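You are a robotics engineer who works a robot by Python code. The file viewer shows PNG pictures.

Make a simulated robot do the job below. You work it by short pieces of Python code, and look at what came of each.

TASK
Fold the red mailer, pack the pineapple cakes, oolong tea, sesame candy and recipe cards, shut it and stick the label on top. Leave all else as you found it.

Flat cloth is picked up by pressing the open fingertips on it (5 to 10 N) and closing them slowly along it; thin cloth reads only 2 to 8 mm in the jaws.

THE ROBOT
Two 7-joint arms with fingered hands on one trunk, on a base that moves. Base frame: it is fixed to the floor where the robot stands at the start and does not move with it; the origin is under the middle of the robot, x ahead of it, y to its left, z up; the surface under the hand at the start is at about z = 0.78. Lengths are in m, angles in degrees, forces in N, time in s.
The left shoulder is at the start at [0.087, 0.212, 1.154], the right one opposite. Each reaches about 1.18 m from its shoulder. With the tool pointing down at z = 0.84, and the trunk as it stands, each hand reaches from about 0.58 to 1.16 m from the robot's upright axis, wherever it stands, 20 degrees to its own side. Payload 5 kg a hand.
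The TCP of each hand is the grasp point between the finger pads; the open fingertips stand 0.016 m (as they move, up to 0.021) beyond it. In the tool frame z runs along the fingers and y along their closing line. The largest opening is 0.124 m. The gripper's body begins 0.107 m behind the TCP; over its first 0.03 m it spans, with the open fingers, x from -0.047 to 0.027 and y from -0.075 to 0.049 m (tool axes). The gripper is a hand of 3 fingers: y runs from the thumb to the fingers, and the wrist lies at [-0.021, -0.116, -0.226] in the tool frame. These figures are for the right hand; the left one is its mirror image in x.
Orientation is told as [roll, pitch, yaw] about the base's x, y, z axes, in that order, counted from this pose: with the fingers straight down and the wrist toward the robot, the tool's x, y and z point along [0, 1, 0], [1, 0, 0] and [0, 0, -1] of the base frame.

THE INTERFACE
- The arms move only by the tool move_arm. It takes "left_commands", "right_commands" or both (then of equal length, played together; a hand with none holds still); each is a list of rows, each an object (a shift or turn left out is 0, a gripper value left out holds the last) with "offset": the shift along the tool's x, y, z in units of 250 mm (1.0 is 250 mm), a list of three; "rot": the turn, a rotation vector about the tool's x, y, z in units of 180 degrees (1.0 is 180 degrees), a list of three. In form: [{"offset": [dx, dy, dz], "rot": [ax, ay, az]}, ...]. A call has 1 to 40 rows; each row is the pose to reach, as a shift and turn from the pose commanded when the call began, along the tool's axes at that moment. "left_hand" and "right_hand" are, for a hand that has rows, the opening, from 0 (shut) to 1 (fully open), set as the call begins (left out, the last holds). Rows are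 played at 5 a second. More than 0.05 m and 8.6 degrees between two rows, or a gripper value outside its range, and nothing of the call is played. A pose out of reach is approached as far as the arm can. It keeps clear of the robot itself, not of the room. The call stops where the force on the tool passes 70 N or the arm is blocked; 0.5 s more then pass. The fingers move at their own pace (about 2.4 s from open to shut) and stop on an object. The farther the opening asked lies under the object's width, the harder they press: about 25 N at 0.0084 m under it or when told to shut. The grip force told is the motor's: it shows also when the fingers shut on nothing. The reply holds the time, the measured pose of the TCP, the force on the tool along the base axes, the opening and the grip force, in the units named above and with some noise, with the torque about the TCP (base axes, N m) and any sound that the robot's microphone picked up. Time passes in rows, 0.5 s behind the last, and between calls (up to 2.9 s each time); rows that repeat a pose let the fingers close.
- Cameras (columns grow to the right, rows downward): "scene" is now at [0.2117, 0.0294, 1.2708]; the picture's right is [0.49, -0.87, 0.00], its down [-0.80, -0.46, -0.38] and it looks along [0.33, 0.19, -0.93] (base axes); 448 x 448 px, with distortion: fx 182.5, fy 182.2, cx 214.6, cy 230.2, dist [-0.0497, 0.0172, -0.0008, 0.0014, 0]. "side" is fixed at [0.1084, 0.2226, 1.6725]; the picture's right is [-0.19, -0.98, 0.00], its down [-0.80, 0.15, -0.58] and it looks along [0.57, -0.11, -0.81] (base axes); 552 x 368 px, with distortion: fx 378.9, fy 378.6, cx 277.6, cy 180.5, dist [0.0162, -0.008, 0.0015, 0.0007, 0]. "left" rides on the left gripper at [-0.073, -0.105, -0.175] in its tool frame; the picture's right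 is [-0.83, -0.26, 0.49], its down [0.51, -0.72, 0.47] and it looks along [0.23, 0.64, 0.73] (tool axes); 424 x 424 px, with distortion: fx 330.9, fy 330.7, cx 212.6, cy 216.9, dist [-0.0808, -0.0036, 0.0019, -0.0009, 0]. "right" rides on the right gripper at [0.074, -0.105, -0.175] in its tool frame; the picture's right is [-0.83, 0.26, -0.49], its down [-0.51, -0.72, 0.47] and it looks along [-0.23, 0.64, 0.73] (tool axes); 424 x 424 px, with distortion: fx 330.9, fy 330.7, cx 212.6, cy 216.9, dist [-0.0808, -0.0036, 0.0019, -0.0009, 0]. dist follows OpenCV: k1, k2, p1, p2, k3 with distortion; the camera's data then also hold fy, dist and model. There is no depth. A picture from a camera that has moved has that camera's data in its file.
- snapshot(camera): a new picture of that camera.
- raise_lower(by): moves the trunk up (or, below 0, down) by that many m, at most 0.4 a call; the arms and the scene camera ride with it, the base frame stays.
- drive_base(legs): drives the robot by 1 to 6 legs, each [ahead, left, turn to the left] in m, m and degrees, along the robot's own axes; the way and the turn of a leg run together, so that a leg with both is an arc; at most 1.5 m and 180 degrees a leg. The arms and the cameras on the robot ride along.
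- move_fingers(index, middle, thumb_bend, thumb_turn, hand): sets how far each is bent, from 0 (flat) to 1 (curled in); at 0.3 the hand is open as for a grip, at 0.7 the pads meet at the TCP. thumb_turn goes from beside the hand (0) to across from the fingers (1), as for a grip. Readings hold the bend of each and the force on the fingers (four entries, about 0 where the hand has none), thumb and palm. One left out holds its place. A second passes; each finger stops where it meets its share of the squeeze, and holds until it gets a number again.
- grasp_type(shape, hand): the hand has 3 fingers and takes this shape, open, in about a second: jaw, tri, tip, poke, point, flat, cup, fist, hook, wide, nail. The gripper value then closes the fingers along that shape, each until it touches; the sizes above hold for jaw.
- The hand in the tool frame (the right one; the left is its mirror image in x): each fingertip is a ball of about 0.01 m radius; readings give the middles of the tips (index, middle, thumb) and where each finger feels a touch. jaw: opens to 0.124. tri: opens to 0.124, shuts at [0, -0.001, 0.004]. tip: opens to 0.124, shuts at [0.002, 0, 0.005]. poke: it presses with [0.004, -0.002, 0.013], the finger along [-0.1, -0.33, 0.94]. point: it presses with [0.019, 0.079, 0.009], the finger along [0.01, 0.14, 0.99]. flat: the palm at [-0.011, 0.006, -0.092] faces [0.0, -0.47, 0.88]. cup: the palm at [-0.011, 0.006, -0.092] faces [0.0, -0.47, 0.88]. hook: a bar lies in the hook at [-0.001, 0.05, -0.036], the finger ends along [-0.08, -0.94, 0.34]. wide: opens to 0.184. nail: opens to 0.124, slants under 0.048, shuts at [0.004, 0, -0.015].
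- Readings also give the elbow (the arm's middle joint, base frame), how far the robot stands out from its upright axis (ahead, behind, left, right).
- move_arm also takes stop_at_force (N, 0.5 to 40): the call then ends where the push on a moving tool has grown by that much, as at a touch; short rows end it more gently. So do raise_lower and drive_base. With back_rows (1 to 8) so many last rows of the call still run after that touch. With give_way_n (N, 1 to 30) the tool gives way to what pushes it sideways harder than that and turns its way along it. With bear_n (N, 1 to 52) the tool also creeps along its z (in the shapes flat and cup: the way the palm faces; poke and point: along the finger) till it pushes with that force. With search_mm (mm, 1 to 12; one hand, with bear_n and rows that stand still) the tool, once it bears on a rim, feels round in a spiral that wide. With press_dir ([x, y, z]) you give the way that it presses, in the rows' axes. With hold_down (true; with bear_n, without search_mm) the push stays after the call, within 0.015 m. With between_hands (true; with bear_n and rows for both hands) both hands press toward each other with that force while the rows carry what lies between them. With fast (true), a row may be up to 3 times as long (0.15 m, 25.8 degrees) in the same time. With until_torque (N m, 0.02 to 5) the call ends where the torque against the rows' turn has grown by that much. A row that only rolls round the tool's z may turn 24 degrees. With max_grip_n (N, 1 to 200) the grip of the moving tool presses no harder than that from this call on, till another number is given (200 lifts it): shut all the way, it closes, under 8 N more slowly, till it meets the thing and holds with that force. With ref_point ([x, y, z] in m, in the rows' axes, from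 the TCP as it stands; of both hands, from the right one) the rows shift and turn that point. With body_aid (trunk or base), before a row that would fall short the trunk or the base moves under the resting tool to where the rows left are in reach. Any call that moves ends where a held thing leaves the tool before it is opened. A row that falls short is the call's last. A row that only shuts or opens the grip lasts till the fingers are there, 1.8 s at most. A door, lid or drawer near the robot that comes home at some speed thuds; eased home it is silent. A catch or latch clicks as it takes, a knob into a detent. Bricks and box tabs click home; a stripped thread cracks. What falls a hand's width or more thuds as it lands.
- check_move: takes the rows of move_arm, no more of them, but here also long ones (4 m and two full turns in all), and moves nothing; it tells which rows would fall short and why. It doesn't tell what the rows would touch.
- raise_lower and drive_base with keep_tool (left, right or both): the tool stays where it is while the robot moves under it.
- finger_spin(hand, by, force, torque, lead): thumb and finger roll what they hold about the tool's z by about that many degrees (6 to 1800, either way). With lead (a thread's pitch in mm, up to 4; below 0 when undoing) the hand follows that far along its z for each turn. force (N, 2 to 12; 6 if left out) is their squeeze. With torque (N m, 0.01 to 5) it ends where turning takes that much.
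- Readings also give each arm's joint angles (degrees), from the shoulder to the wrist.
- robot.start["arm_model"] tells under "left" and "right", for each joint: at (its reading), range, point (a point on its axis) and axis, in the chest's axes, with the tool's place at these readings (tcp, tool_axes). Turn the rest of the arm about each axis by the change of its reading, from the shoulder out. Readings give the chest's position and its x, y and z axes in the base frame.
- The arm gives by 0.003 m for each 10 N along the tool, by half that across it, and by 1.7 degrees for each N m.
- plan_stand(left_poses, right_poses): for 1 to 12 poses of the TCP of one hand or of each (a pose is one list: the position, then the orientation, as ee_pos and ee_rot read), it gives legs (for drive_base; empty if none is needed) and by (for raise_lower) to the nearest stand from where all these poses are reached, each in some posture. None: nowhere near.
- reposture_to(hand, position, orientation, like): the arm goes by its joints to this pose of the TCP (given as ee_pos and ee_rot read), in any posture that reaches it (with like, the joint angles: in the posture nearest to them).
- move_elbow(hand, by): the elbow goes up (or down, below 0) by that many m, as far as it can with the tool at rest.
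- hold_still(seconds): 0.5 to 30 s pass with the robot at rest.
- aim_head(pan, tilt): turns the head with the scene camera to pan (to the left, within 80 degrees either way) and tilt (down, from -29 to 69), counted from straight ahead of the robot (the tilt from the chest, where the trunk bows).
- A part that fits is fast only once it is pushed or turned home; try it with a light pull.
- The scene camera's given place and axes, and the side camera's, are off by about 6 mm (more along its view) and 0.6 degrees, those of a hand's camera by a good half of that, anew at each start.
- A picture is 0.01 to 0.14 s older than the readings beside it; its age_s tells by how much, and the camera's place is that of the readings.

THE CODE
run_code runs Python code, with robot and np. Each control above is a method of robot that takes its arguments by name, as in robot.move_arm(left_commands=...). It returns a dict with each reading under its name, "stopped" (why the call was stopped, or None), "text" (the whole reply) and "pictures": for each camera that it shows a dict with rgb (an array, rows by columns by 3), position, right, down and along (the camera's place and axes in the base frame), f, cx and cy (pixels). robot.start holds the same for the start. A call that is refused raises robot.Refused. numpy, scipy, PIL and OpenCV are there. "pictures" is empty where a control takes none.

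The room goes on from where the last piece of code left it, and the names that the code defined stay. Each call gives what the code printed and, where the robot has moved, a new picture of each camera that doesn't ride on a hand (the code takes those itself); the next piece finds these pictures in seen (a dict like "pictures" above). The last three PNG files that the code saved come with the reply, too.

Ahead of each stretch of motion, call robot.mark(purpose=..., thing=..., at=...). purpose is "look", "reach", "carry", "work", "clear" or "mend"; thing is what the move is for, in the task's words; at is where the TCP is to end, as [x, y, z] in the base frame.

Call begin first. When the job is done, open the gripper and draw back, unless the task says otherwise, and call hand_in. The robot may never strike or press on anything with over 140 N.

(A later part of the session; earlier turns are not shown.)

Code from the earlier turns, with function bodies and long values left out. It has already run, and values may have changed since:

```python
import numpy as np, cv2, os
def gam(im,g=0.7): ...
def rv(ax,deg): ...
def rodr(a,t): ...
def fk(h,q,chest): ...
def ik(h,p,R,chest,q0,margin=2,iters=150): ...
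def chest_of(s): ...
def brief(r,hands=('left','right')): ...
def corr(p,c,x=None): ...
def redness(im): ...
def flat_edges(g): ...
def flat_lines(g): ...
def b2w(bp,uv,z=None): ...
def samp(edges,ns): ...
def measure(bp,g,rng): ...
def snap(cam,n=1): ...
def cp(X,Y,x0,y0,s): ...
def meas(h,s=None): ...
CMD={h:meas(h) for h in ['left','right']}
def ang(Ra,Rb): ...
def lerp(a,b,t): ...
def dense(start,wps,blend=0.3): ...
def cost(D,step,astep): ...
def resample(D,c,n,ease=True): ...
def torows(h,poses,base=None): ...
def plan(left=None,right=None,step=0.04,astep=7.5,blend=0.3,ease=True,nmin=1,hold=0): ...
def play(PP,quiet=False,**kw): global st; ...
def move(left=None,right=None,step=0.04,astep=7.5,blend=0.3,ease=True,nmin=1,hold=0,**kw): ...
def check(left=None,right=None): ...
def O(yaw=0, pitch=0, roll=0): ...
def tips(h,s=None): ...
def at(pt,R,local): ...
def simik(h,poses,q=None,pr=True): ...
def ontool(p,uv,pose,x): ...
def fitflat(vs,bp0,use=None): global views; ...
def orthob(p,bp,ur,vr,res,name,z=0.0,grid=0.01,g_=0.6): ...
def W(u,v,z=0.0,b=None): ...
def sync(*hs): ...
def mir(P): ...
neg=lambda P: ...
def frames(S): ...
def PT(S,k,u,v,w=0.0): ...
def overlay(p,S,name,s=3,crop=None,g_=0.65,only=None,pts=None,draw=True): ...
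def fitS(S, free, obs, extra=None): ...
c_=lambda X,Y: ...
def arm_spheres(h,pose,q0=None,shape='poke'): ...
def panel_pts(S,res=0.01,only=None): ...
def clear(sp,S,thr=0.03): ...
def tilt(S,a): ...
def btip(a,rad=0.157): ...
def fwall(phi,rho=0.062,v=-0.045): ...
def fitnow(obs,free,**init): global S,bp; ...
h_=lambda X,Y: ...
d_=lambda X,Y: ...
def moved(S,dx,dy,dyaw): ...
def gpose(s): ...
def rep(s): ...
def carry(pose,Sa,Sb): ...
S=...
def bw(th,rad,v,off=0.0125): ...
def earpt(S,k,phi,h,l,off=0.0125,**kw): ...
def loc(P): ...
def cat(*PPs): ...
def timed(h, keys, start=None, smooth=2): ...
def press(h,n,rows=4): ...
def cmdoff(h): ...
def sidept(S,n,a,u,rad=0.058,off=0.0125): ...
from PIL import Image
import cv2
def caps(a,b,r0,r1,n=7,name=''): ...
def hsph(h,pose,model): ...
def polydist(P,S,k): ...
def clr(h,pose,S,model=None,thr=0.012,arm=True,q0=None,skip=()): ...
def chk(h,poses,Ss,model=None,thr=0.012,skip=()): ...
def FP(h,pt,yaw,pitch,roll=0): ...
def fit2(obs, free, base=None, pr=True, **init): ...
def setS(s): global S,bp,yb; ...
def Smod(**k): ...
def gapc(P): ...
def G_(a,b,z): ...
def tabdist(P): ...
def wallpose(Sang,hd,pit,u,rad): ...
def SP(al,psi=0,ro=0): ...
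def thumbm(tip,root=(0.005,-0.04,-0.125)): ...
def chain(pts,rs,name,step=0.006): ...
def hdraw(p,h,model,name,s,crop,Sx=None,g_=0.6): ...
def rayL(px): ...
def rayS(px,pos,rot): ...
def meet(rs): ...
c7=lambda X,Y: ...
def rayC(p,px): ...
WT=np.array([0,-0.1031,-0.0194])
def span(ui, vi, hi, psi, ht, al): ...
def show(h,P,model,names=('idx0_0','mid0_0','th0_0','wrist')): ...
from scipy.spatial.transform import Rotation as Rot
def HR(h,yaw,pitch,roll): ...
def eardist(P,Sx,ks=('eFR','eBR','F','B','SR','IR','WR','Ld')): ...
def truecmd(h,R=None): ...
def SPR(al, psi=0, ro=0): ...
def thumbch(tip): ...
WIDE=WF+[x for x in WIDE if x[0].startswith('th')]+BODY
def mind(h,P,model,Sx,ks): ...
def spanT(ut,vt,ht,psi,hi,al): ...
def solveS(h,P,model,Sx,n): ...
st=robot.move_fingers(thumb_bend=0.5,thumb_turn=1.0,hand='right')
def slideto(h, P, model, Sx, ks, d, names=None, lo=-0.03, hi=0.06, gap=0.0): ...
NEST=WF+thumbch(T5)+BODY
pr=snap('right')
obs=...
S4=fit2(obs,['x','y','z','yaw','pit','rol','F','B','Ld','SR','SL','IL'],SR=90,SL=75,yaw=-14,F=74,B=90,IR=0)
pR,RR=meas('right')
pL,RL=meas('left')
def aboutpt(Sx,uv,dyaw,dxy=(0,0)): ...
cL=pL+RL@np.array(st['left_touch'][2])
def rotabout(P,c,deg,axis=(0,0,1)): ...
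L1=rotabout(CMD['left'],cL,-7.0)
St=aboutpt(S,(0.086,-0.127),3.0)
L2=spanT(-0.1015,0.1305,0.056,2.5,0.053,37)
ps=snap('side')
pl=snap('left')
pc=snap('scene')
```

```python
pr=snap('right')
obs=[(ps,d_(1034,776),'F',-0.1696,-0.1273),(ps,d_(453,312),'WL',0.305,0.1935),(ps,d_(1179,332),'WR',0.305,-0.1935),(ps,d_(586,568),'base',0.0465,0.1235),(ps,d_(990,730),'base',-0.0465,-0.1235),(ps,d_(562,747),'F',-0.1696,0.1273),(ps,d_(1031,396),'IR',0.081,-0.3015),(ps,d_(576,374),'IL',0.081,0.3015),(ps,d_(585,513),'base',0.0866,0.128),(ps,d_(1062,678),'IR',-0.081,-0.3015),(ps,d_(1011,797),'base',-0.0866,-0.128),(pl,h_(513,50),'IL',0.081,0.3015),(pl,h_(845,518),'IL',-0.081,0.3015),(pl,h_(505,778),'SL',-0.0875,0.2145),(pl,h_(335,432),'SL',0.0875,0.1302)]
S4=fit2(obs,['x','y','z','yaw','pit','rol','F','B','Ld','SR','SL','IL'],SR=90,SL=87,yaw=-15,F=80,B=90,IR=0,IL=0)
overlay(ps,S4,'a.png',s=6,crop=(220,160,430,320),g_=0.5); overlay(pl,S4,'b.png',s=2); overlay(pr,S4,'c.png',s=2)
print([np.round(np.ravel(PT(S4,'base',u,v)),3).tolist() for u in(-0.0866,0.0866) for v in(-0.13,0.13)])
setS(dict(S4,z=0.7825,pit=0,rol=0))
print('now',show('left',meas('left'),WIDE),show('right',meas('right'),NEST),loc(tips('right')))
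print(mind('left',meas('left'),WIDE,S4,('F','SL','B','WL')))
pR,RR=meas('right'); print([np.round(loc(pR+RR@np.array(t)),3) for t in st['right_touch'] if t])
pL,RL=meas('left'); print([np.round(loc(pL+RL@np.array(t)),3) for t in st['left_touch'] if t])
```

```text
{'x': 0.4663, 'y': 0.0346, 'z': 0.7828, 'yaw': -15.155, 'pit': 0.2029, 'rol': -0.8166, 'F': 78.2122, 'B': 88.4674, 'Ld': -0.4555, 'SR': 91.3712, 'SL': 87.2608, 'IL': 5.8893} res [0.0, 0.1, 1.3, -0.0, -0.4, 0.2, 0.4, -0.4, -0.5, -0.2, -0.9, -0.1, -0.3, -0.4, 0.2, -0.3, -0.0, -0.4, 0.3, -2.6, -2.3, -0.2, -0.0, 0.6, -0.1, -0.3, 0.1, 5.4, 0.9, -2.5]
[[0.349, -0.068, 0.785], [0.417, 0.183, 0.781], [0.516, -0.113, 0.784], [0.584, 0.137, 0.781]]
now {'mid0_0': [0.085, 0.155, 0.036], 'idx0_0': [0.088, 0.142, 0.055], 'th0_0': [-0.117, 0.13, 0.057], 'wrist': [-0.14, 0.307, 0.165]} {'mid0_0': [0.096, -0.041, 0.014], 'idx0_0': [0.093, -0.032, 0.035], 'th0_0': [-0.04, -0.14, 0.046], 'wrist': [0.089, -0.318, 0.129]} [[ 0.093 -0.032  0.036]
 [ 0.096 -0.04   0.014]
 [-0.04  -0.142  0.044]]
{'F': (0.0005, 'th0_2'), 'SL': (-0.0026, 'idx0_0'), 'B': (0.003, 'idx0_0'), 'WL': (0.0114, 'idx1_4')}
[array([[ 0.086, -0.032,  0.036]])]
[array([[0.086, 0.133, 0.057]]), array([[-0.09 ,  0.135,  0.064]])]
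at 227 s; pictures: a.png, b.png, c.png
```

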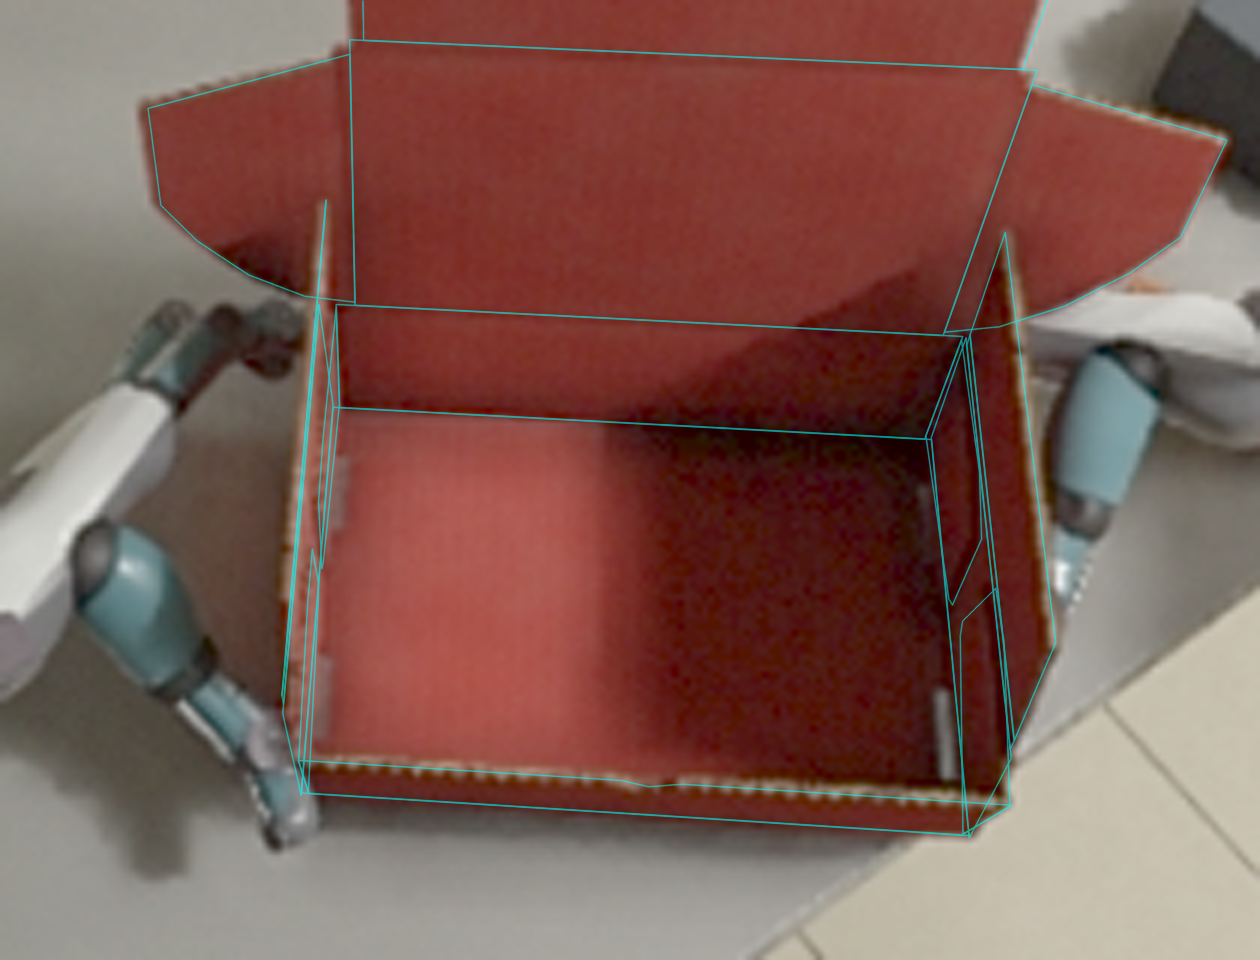

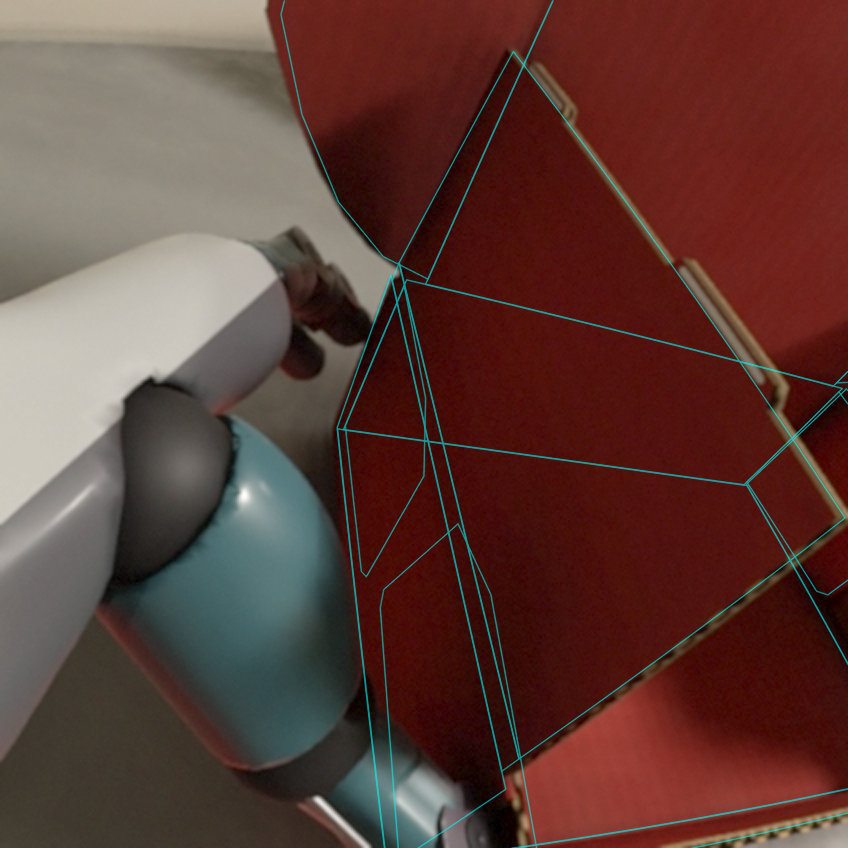

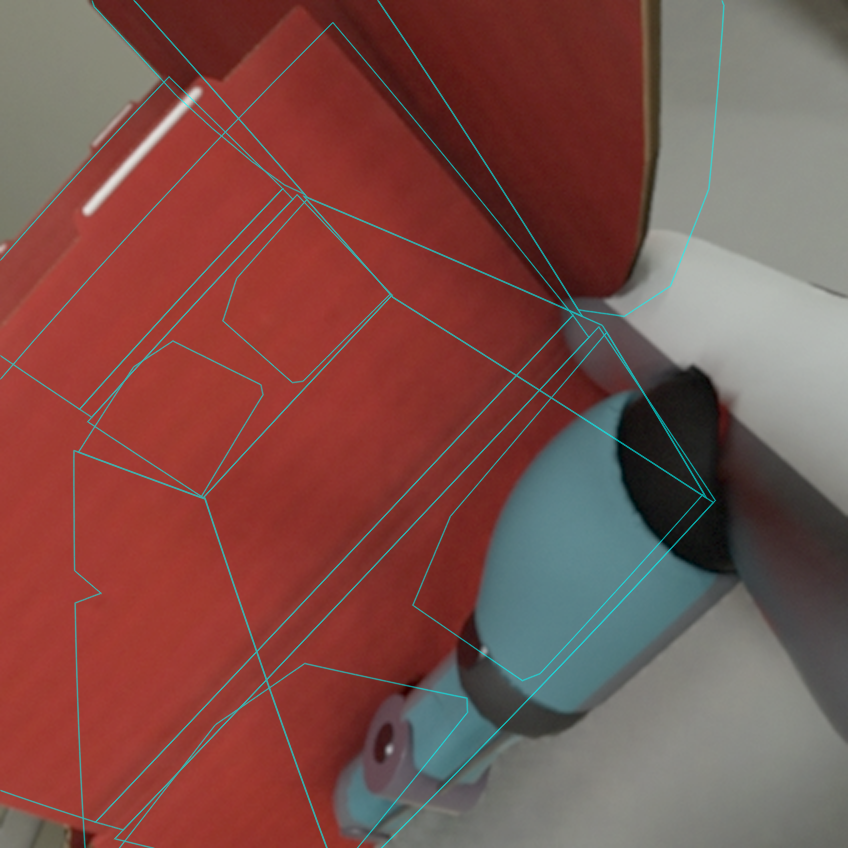

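```python
WT2=np.array([0,-0.085,-0.007]); WI2=np.array([-0.008,0.084,-0.007])
Rn=SP(37,4.7,-2.3)
LC=at(W(-0.0975,0.1278,0.056),Rn,WT2)
print(loc(LC[0]+Rn@WI2), Rn.T@(LC[0]-CMD['left'][0]), ang(Rn,CMD['left'][1]))
P0_=CMD['left']
play({'left':[lerp(P0_,LC,f) for f in (0.3,0.6,0.85,1,1,1)]},left_hand=0.805)
print(st['right_ft_force'],st['right_finger forces'],st['right_touch'],st['left_touch'],st['left_fingertips'],loc(tips('left')))
ps=snap('side'); pl=snap('left'); pc=snap('scene')
St=Smod(F=87,SL=90,IL=2,B=89)
overlay(ps,St,'a.png',s=6,crop=(220,160,430,320),g_=0.5); overlay(pl,St,'b.png',s=2); overlay(pc,St,'c.png',s=8,crop=(175,195,305,310),g_=0.5)
```

```text
[[0.071 0.137 0.056]] [ 0.00010764  0.0012962  -0.01454603] 0.5389001168139488
t 228.8 stopped: None
left pos [0.4907, 0.1657, 0.8326] rot [-52.8, 2.3, -9.8] F [1.2, 2.0, -0.2] T [-0.03, -0.09, 0.19] gap 0.1454 gf 8.3 ff [2.8, 0.0, 0.0, 0.1, 1.7, 0.0] 
   q [50.2, 40.6, -60.0, 92.6, 79.3, -25.8, 34.2] elbow [0.0786, 0.6538, 1.04]
  >> left joints allow a turn about the tool's z of: [0.0, -160.0]
[-0.2, -2.3, -0.4] [1.1, 0.0, 0.0, 0.0, 1.7, 0.0] [[0.0109, 0.0968, -0.0128], None, [-0.0005, -0.0642, 0.0059]] [[-0.0124, 0.0771, 0.0044], None, [-0.0015, -0.0735, -0.0114]] [[-0.0076, 0.079, -0.001], [0.0158, 0.0783, -0.0006], [-0.0005, -0.0839, -0.0054]] [[ 0.068  0.136  0.054]
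 [ 0.066  0.15   0.035]
 [-0.094  0.129  0.057]]
at 229 s; pictures: scene, side, a.png, b.png, c.png
```

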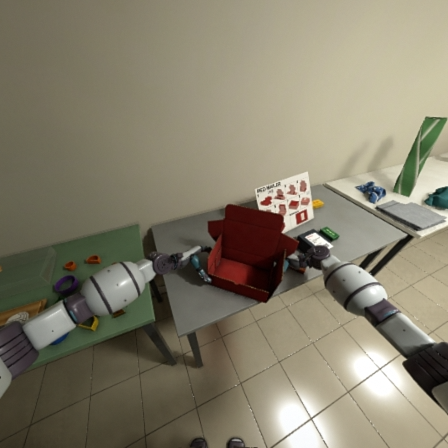

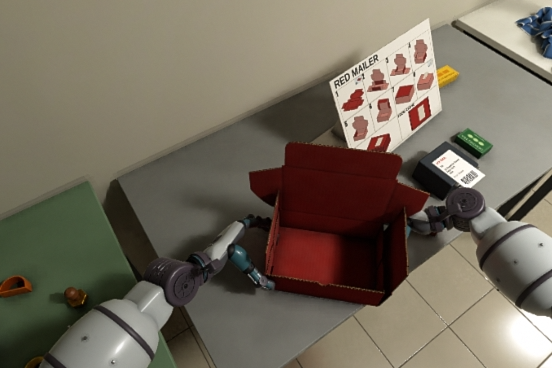

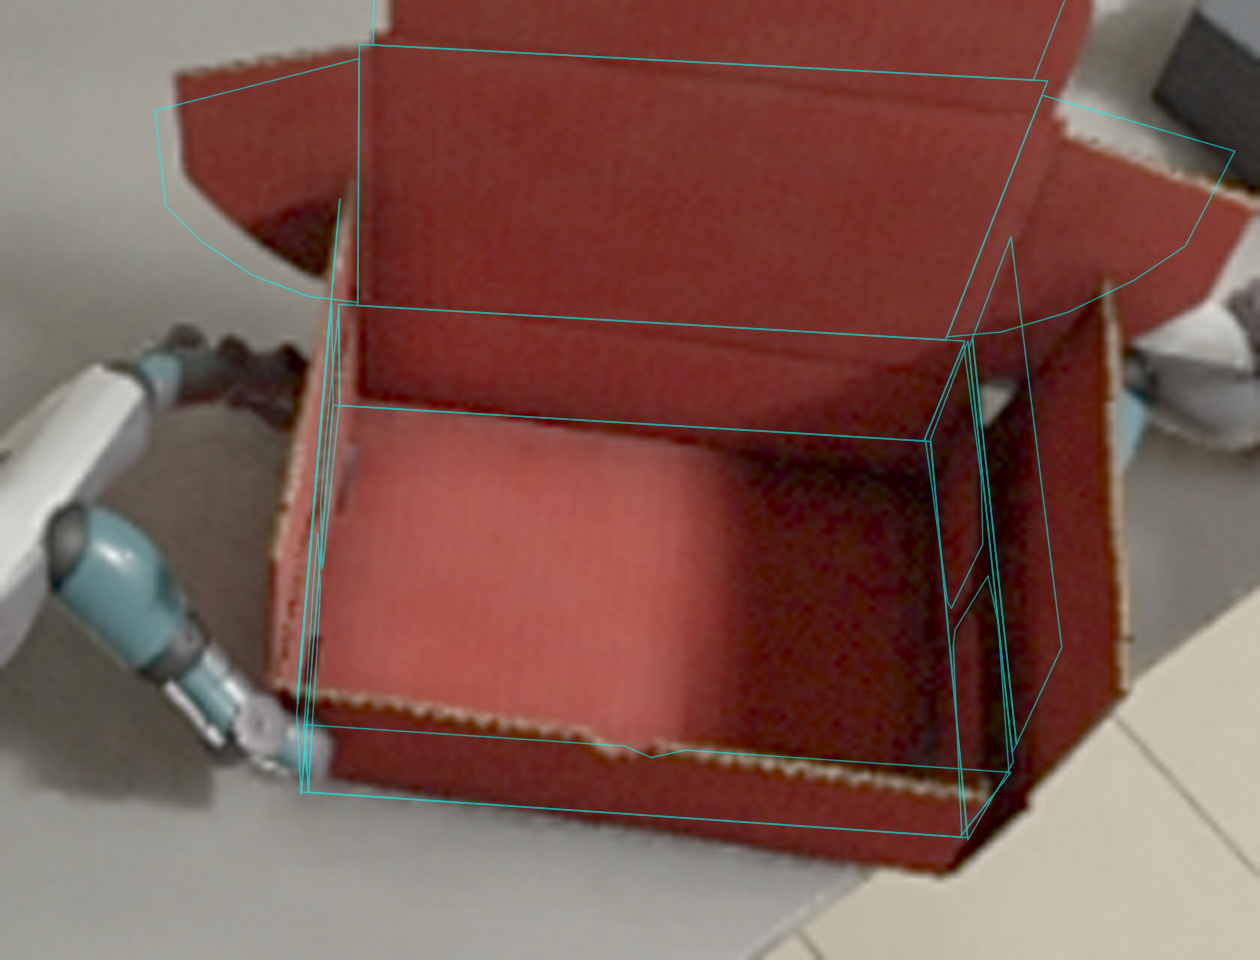

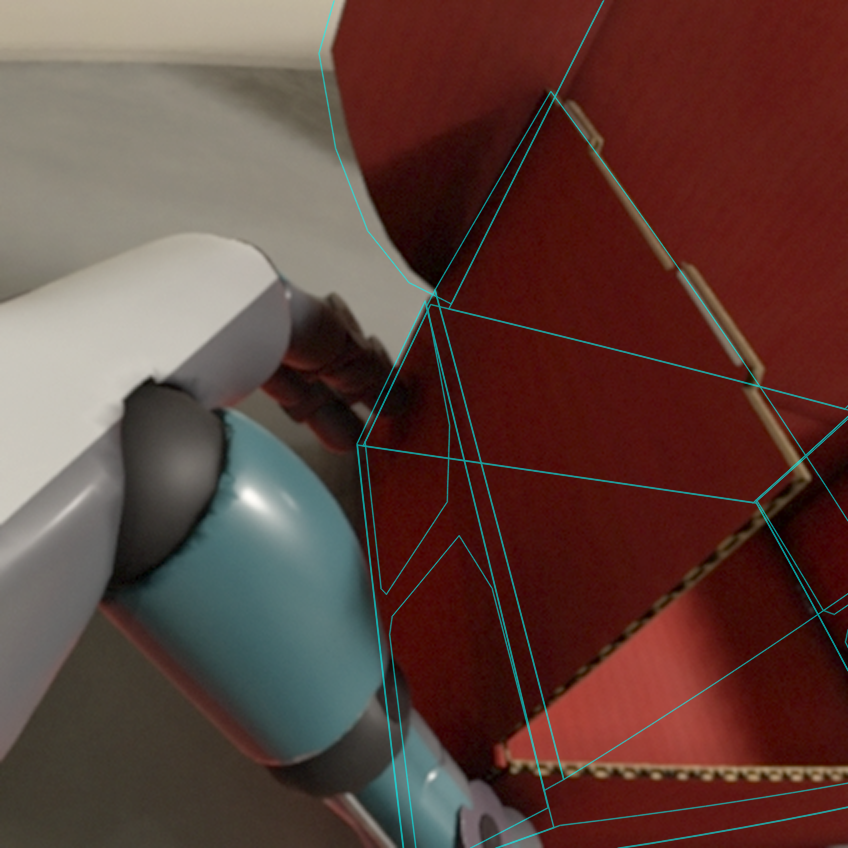

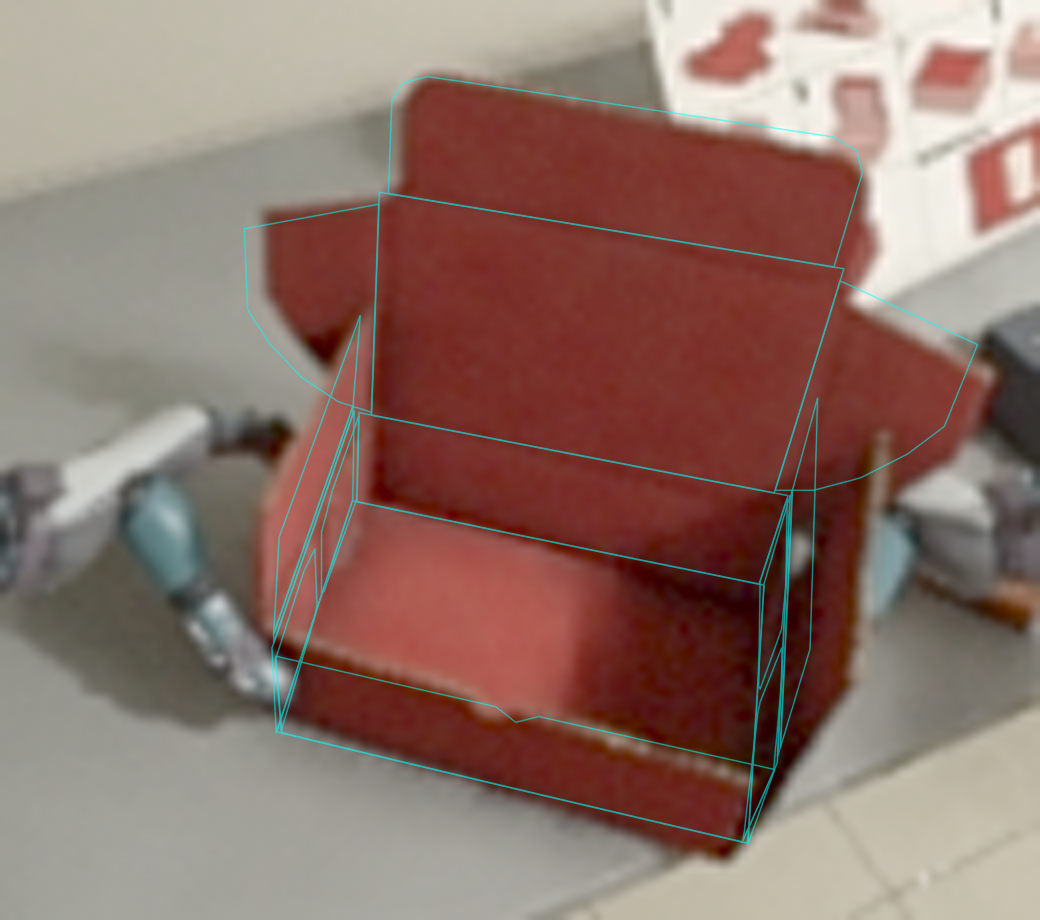

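```python
import inspect
ps=snap('side'); pc=snap('scene'); pl=snap('left'); pr=snap('right')
overlay(ps,S,'a.png',6,(220,160,430,320),draw=False)
overlay(pc,S,'b.png',3,(130,60,448,340),draw=False)
Image.fromarray(np.hstack([cv2.resize(gam(pl['rgb'],0.65),None,fx=2,fy=2,interpolation=cv2.INTER_CUBIC),cv2.resize(gam(pr['rgb'],0.65),None,fx=2,fy=2,interpolation=cv2.INTER_CUBIC)])).save('c.png')
print(st['text'])
```

```text
time_s: 228.8
left_ee_pos: [0.4907, 0.1657, 0.8326]
left_ee_rot: [-52.8, 2.3, -9.8]
left_ft_force: [1.2, 2.0, -0.2]
left_mean force: [0.82, 1.56, 0.37]
left_ft_torque: [-0.03, -0.09, 0.19]
left_finger_gap: 0.1454
left_gripper_force: 8.3
left_shape: wide
left_bend: [0.28, 0.28, 0.0, 1.0]
left_finger forces: [2.8, 0.0, 0.0, 0.1, 1.7, 0.0]
left_fingertips: [[-0.0076, 0.079, -0.001], [0.0158, 0.0783, -0.0006], [-0.0005, -0.0839, -0.0054]]
left_touch: [[-0.0124, 0.0771, 0.0044], -, [-0.0015, -0.0735, -0.0114]]
left_joint angles: [50.2, 40.6, -60.0, 92.6, 79.3, -25.8, 34.2]
left_elbow: [0.0786, 0.6538, 1.04]
right_ee_pos: [0.4474, -0.0541, 0.8192]
right_ee_rot: [64.8, 9.5, 30.9]
right_ft_force: [-0.2, -2.3, -0.4]
right_mean force: [-0.52, -2.09, -0.31]
right_ft_torque: [0.03, 0.0, -0.13]
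right_finger_gap: 0.1599
right_gripper_force: 1.5
right_shape: fingers
right_bend: [0.14, 0.16, 0.18, 1.0]
right_finger forces: [1.1, 0.0, 0.0, 0.0, 1.7, 0.0]
right_fingertips: [[0.0087, 0.1015, -0.0198], [-0.0147, 0.1015, -0.0183], [-0.0049, -0.0707, 0.002]]
right_touch: [[0.0109, 0.0968, -0.0128], -, [-0.0005, -0.0642, 0.0059]]
right_joint angles: [40.9, 40.2, -34.0, 71.4, 113.9, -69.5, -9.7]
right_elbow: [0.0438, -0.353, 1.016]
left joints allow a turn about the tool's z of: [0.0, -160.0]
trunk travel left (down, up): [-0.527, 0.036]
robot x, y, heading: [-0.187, 0.1489, 0.5]
stands out: [0.786, 0.26, 0.595, 0.598]
chest position: [-0.1718, 0.1513, 1.3483]
chest axes: [[0.9666, 0.0076, -0.2561], [-0.0079, 1.0, -0.0001], [0.2561, 0.0021, 0.9666]]
head pan, tilt: [-0.1, 42.1]
at 229 s; pictures: a.png, b.png, c.png
```

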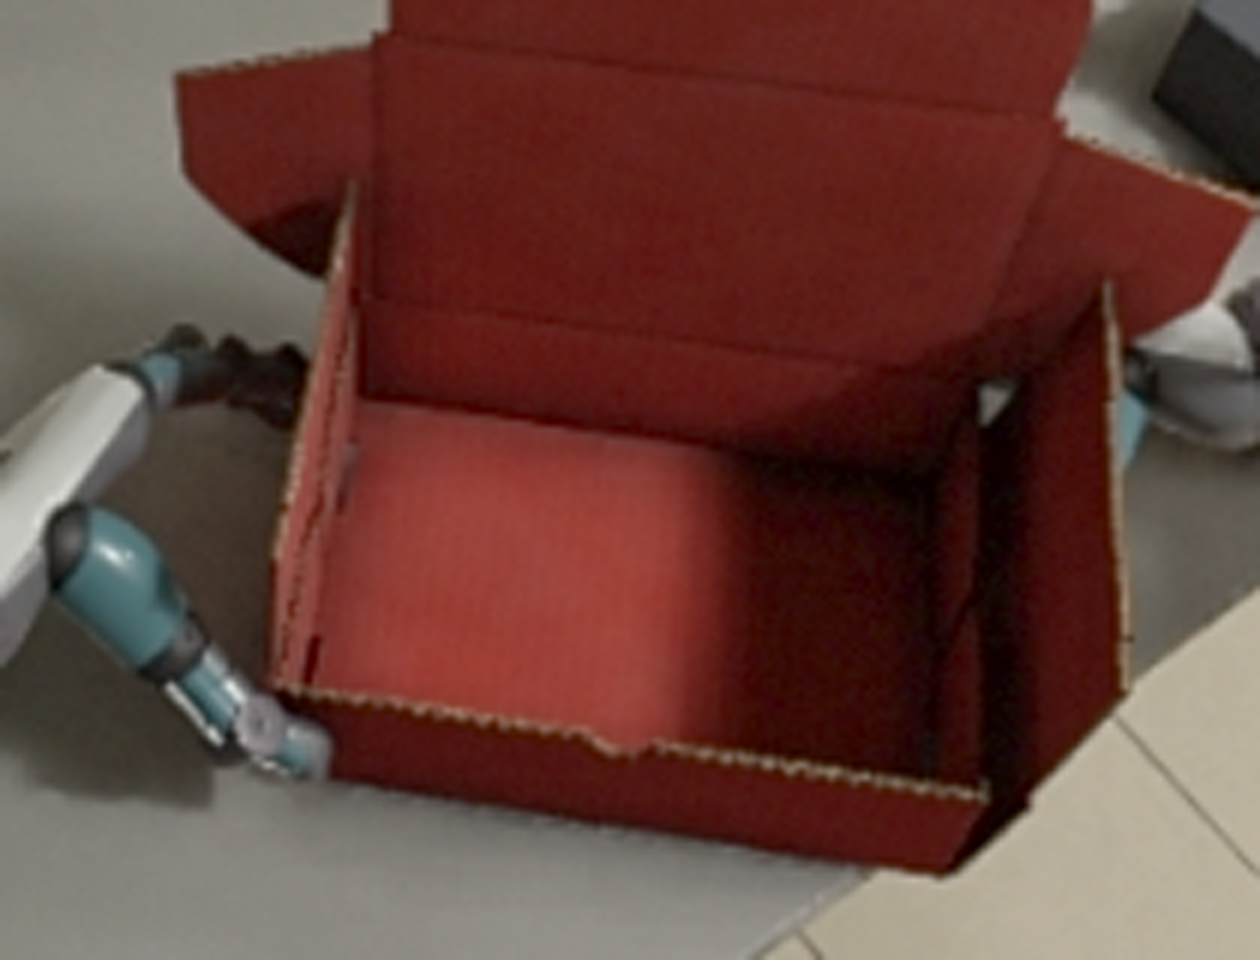

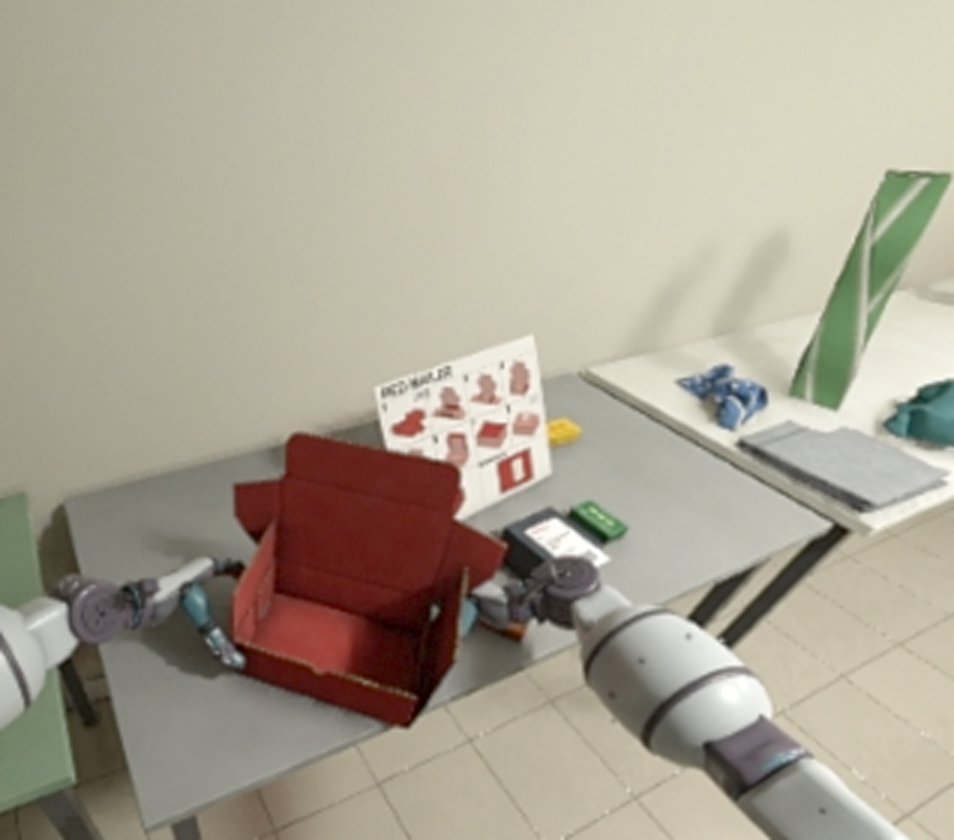

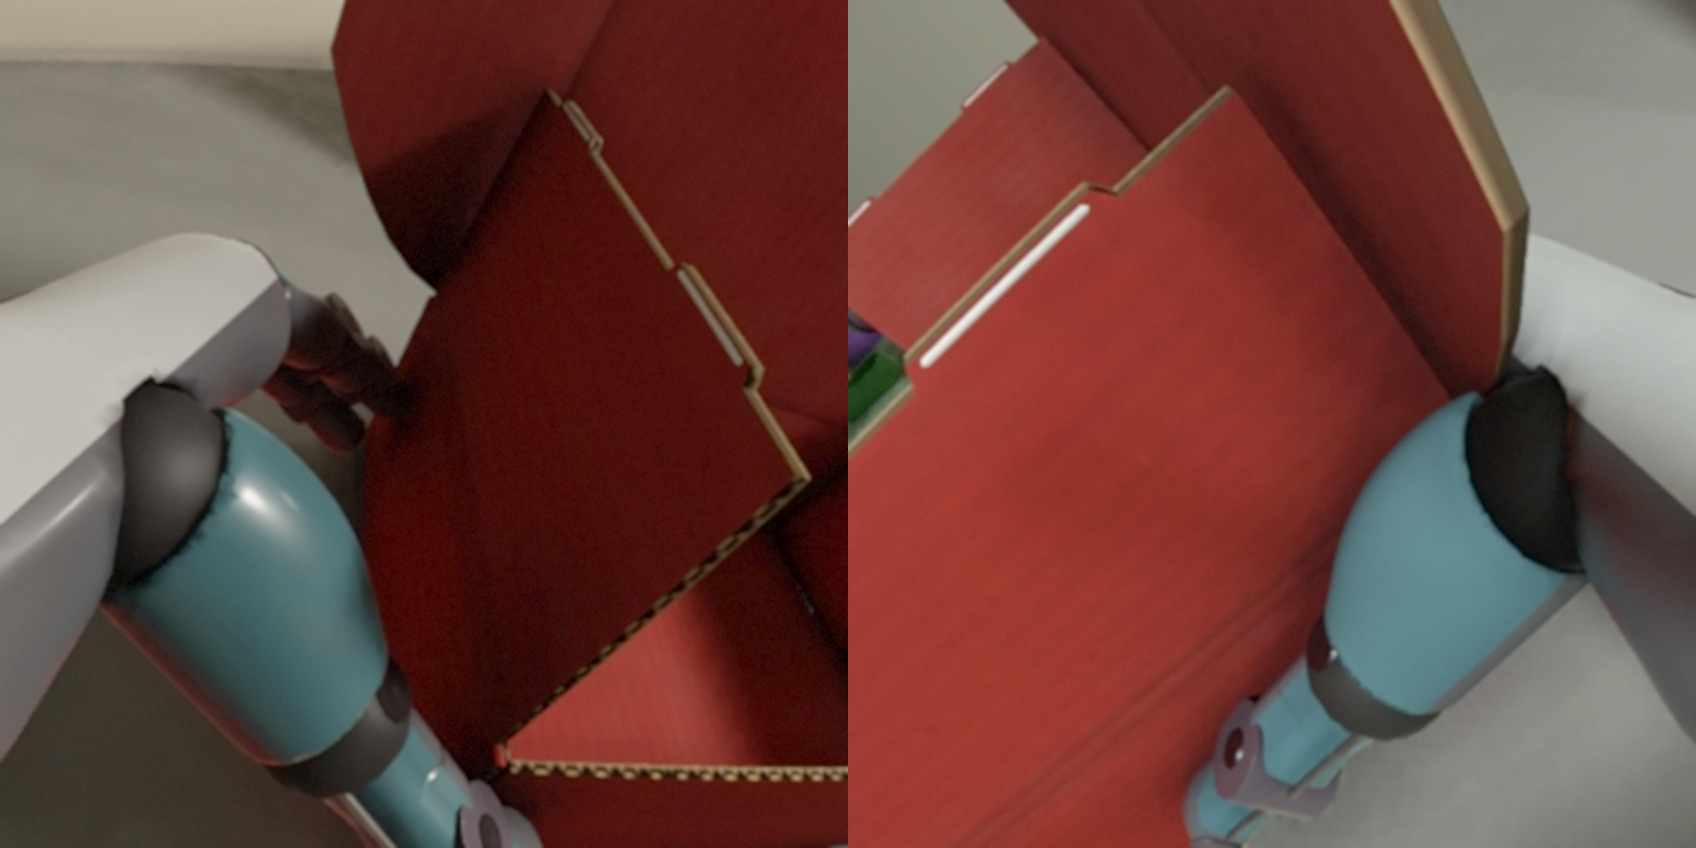

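```python
c6=lambda X,Y: cp(X,Y,220,160,6)
obs=[(ps,c6(175,75),'WL',0.305,0.1935),(ps,c6(297,692),'F',-0.1696,0.1273),(ps,c6(992,795),'F',-0.1696,-0.1273),(ps,c6(945,877),'base',-0.0866,-0.1302),
(ps,c6(358,400),'base',0.0866,0.1302),(ps,c6(1108,280),'IR',0.081,-0.3015),(ps,c6(1128,692),'IR',-0.081,-0.3015),(ps,c6(352,183),'IL',0.081,0.3015),(ps,c6(1028,808),'SR',-0.0875,-0.2145),
(ps,c6(375,35),'Ld',0.339,0.1195),(ps,c6(1062,122),'Ld',0.339,-0.1195),(ps,c6(1258,203),'WR',0.305,-0.1935),(ps,c6(360,293),'B',0.1696,0.1273),(ps,c6(982,378),'B',0.1696,-0.1273),
(pl,h_(551,93),'IL',0.081,0.3015),(pl,h_(808,477),'IL',-0.081,0.3015),(pl,h_(497,746),'SL',-0.0875,0.2145),(pl,h_(512,765),'F',-0.1696,0.1273),(pr,h_(1228-848,88),'IR',0.081,-0.3015)]
s1=fit2(obs,['x','y','yaw','F','B','SL','IL','SR','IR','Ld','WL','WR'],yaw=-19)
s2=fit2(obs,['x','y','z','pit','rol','yaw','F','B','SL','IL','SR','IR','Ld','WL','WR'],base=s1)
setS(s1)
overlay(ps,S,'a.png',5,(220,130,440,320))
overlay(pl,S,'b.png',2)
overlay(pr,S,'c.png',2)
print(loc(tips('left')),loc(tips('right')))
```

```text
{'x': 0.4661, 'y': 0.0351, 'yaw': -20.7644, 'F': 87.3328, 'B': 92.2575, 'SL': 89.3856, 'IL': 4.4233, 'SR': 82.198, 'IR': 2.7958, 'Ld': -3.3259, 'WL': 3.4994, 'WR': -2.9205} res [1.2, 0.1, -2.3, -0.6, -1.0, 1.3, 0.1, -1.5, -0.7, -3.0, -1.7, -0.5, -2.9, 0.2, 2.5, -1.3, -0.1, -1.2, 1.5, -0.2, 2.2, 0.4, 1.2, -0.1, -0.0, -0.4, 0.8, 0.4, 7.3, -2.4, -1.3, 9.0, 0.0, 1.0, -0.3, -0.1, 0.8, 0.1]
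{'x': 0.4601, 'y': 0.0377, 'z': 0.785, 'pit': 2.0525, 'rol': -0.8825, 'yaw': -20.9299, 'F': 88.701, 'B': 89.4994, 'SL': 89.0733, 'IL': 5.0888, 'SR': 81.8341, 'IR': -0.9928, 'Ld': 1.5465, 'WL': 1.9978, 'WR': -1.1533} res [-0.0, -0.0, -3.3, -0.8, -1.1, 0.7, 0.5, 0.3, -1.1, -0.4, 0.1, -0.2, -0.2, -0.6, 1.3, -0.8, 0.1, -0.8, -0.2, 0.1, 0.4, -0.2, 0.0, -0.0, -0.5, -0.1, 0.4, 0.0, 1.8, -0.1, -0.6, -0.2, -0.1, 5.5, 0.4, -0.1, 0.1, -0.0]
[[ 0.055  0.142  0.054]
 [ 0.051  0.155  0.035]
 [-0.106  0.119  0.057]] [[ 0.089 -0.018  0.036]
 [ 0.094 -0.026  0.015]
 [-0.029 -0.146  0.043]]
at 229 s; pictures: a.png, b.png, c.png
```

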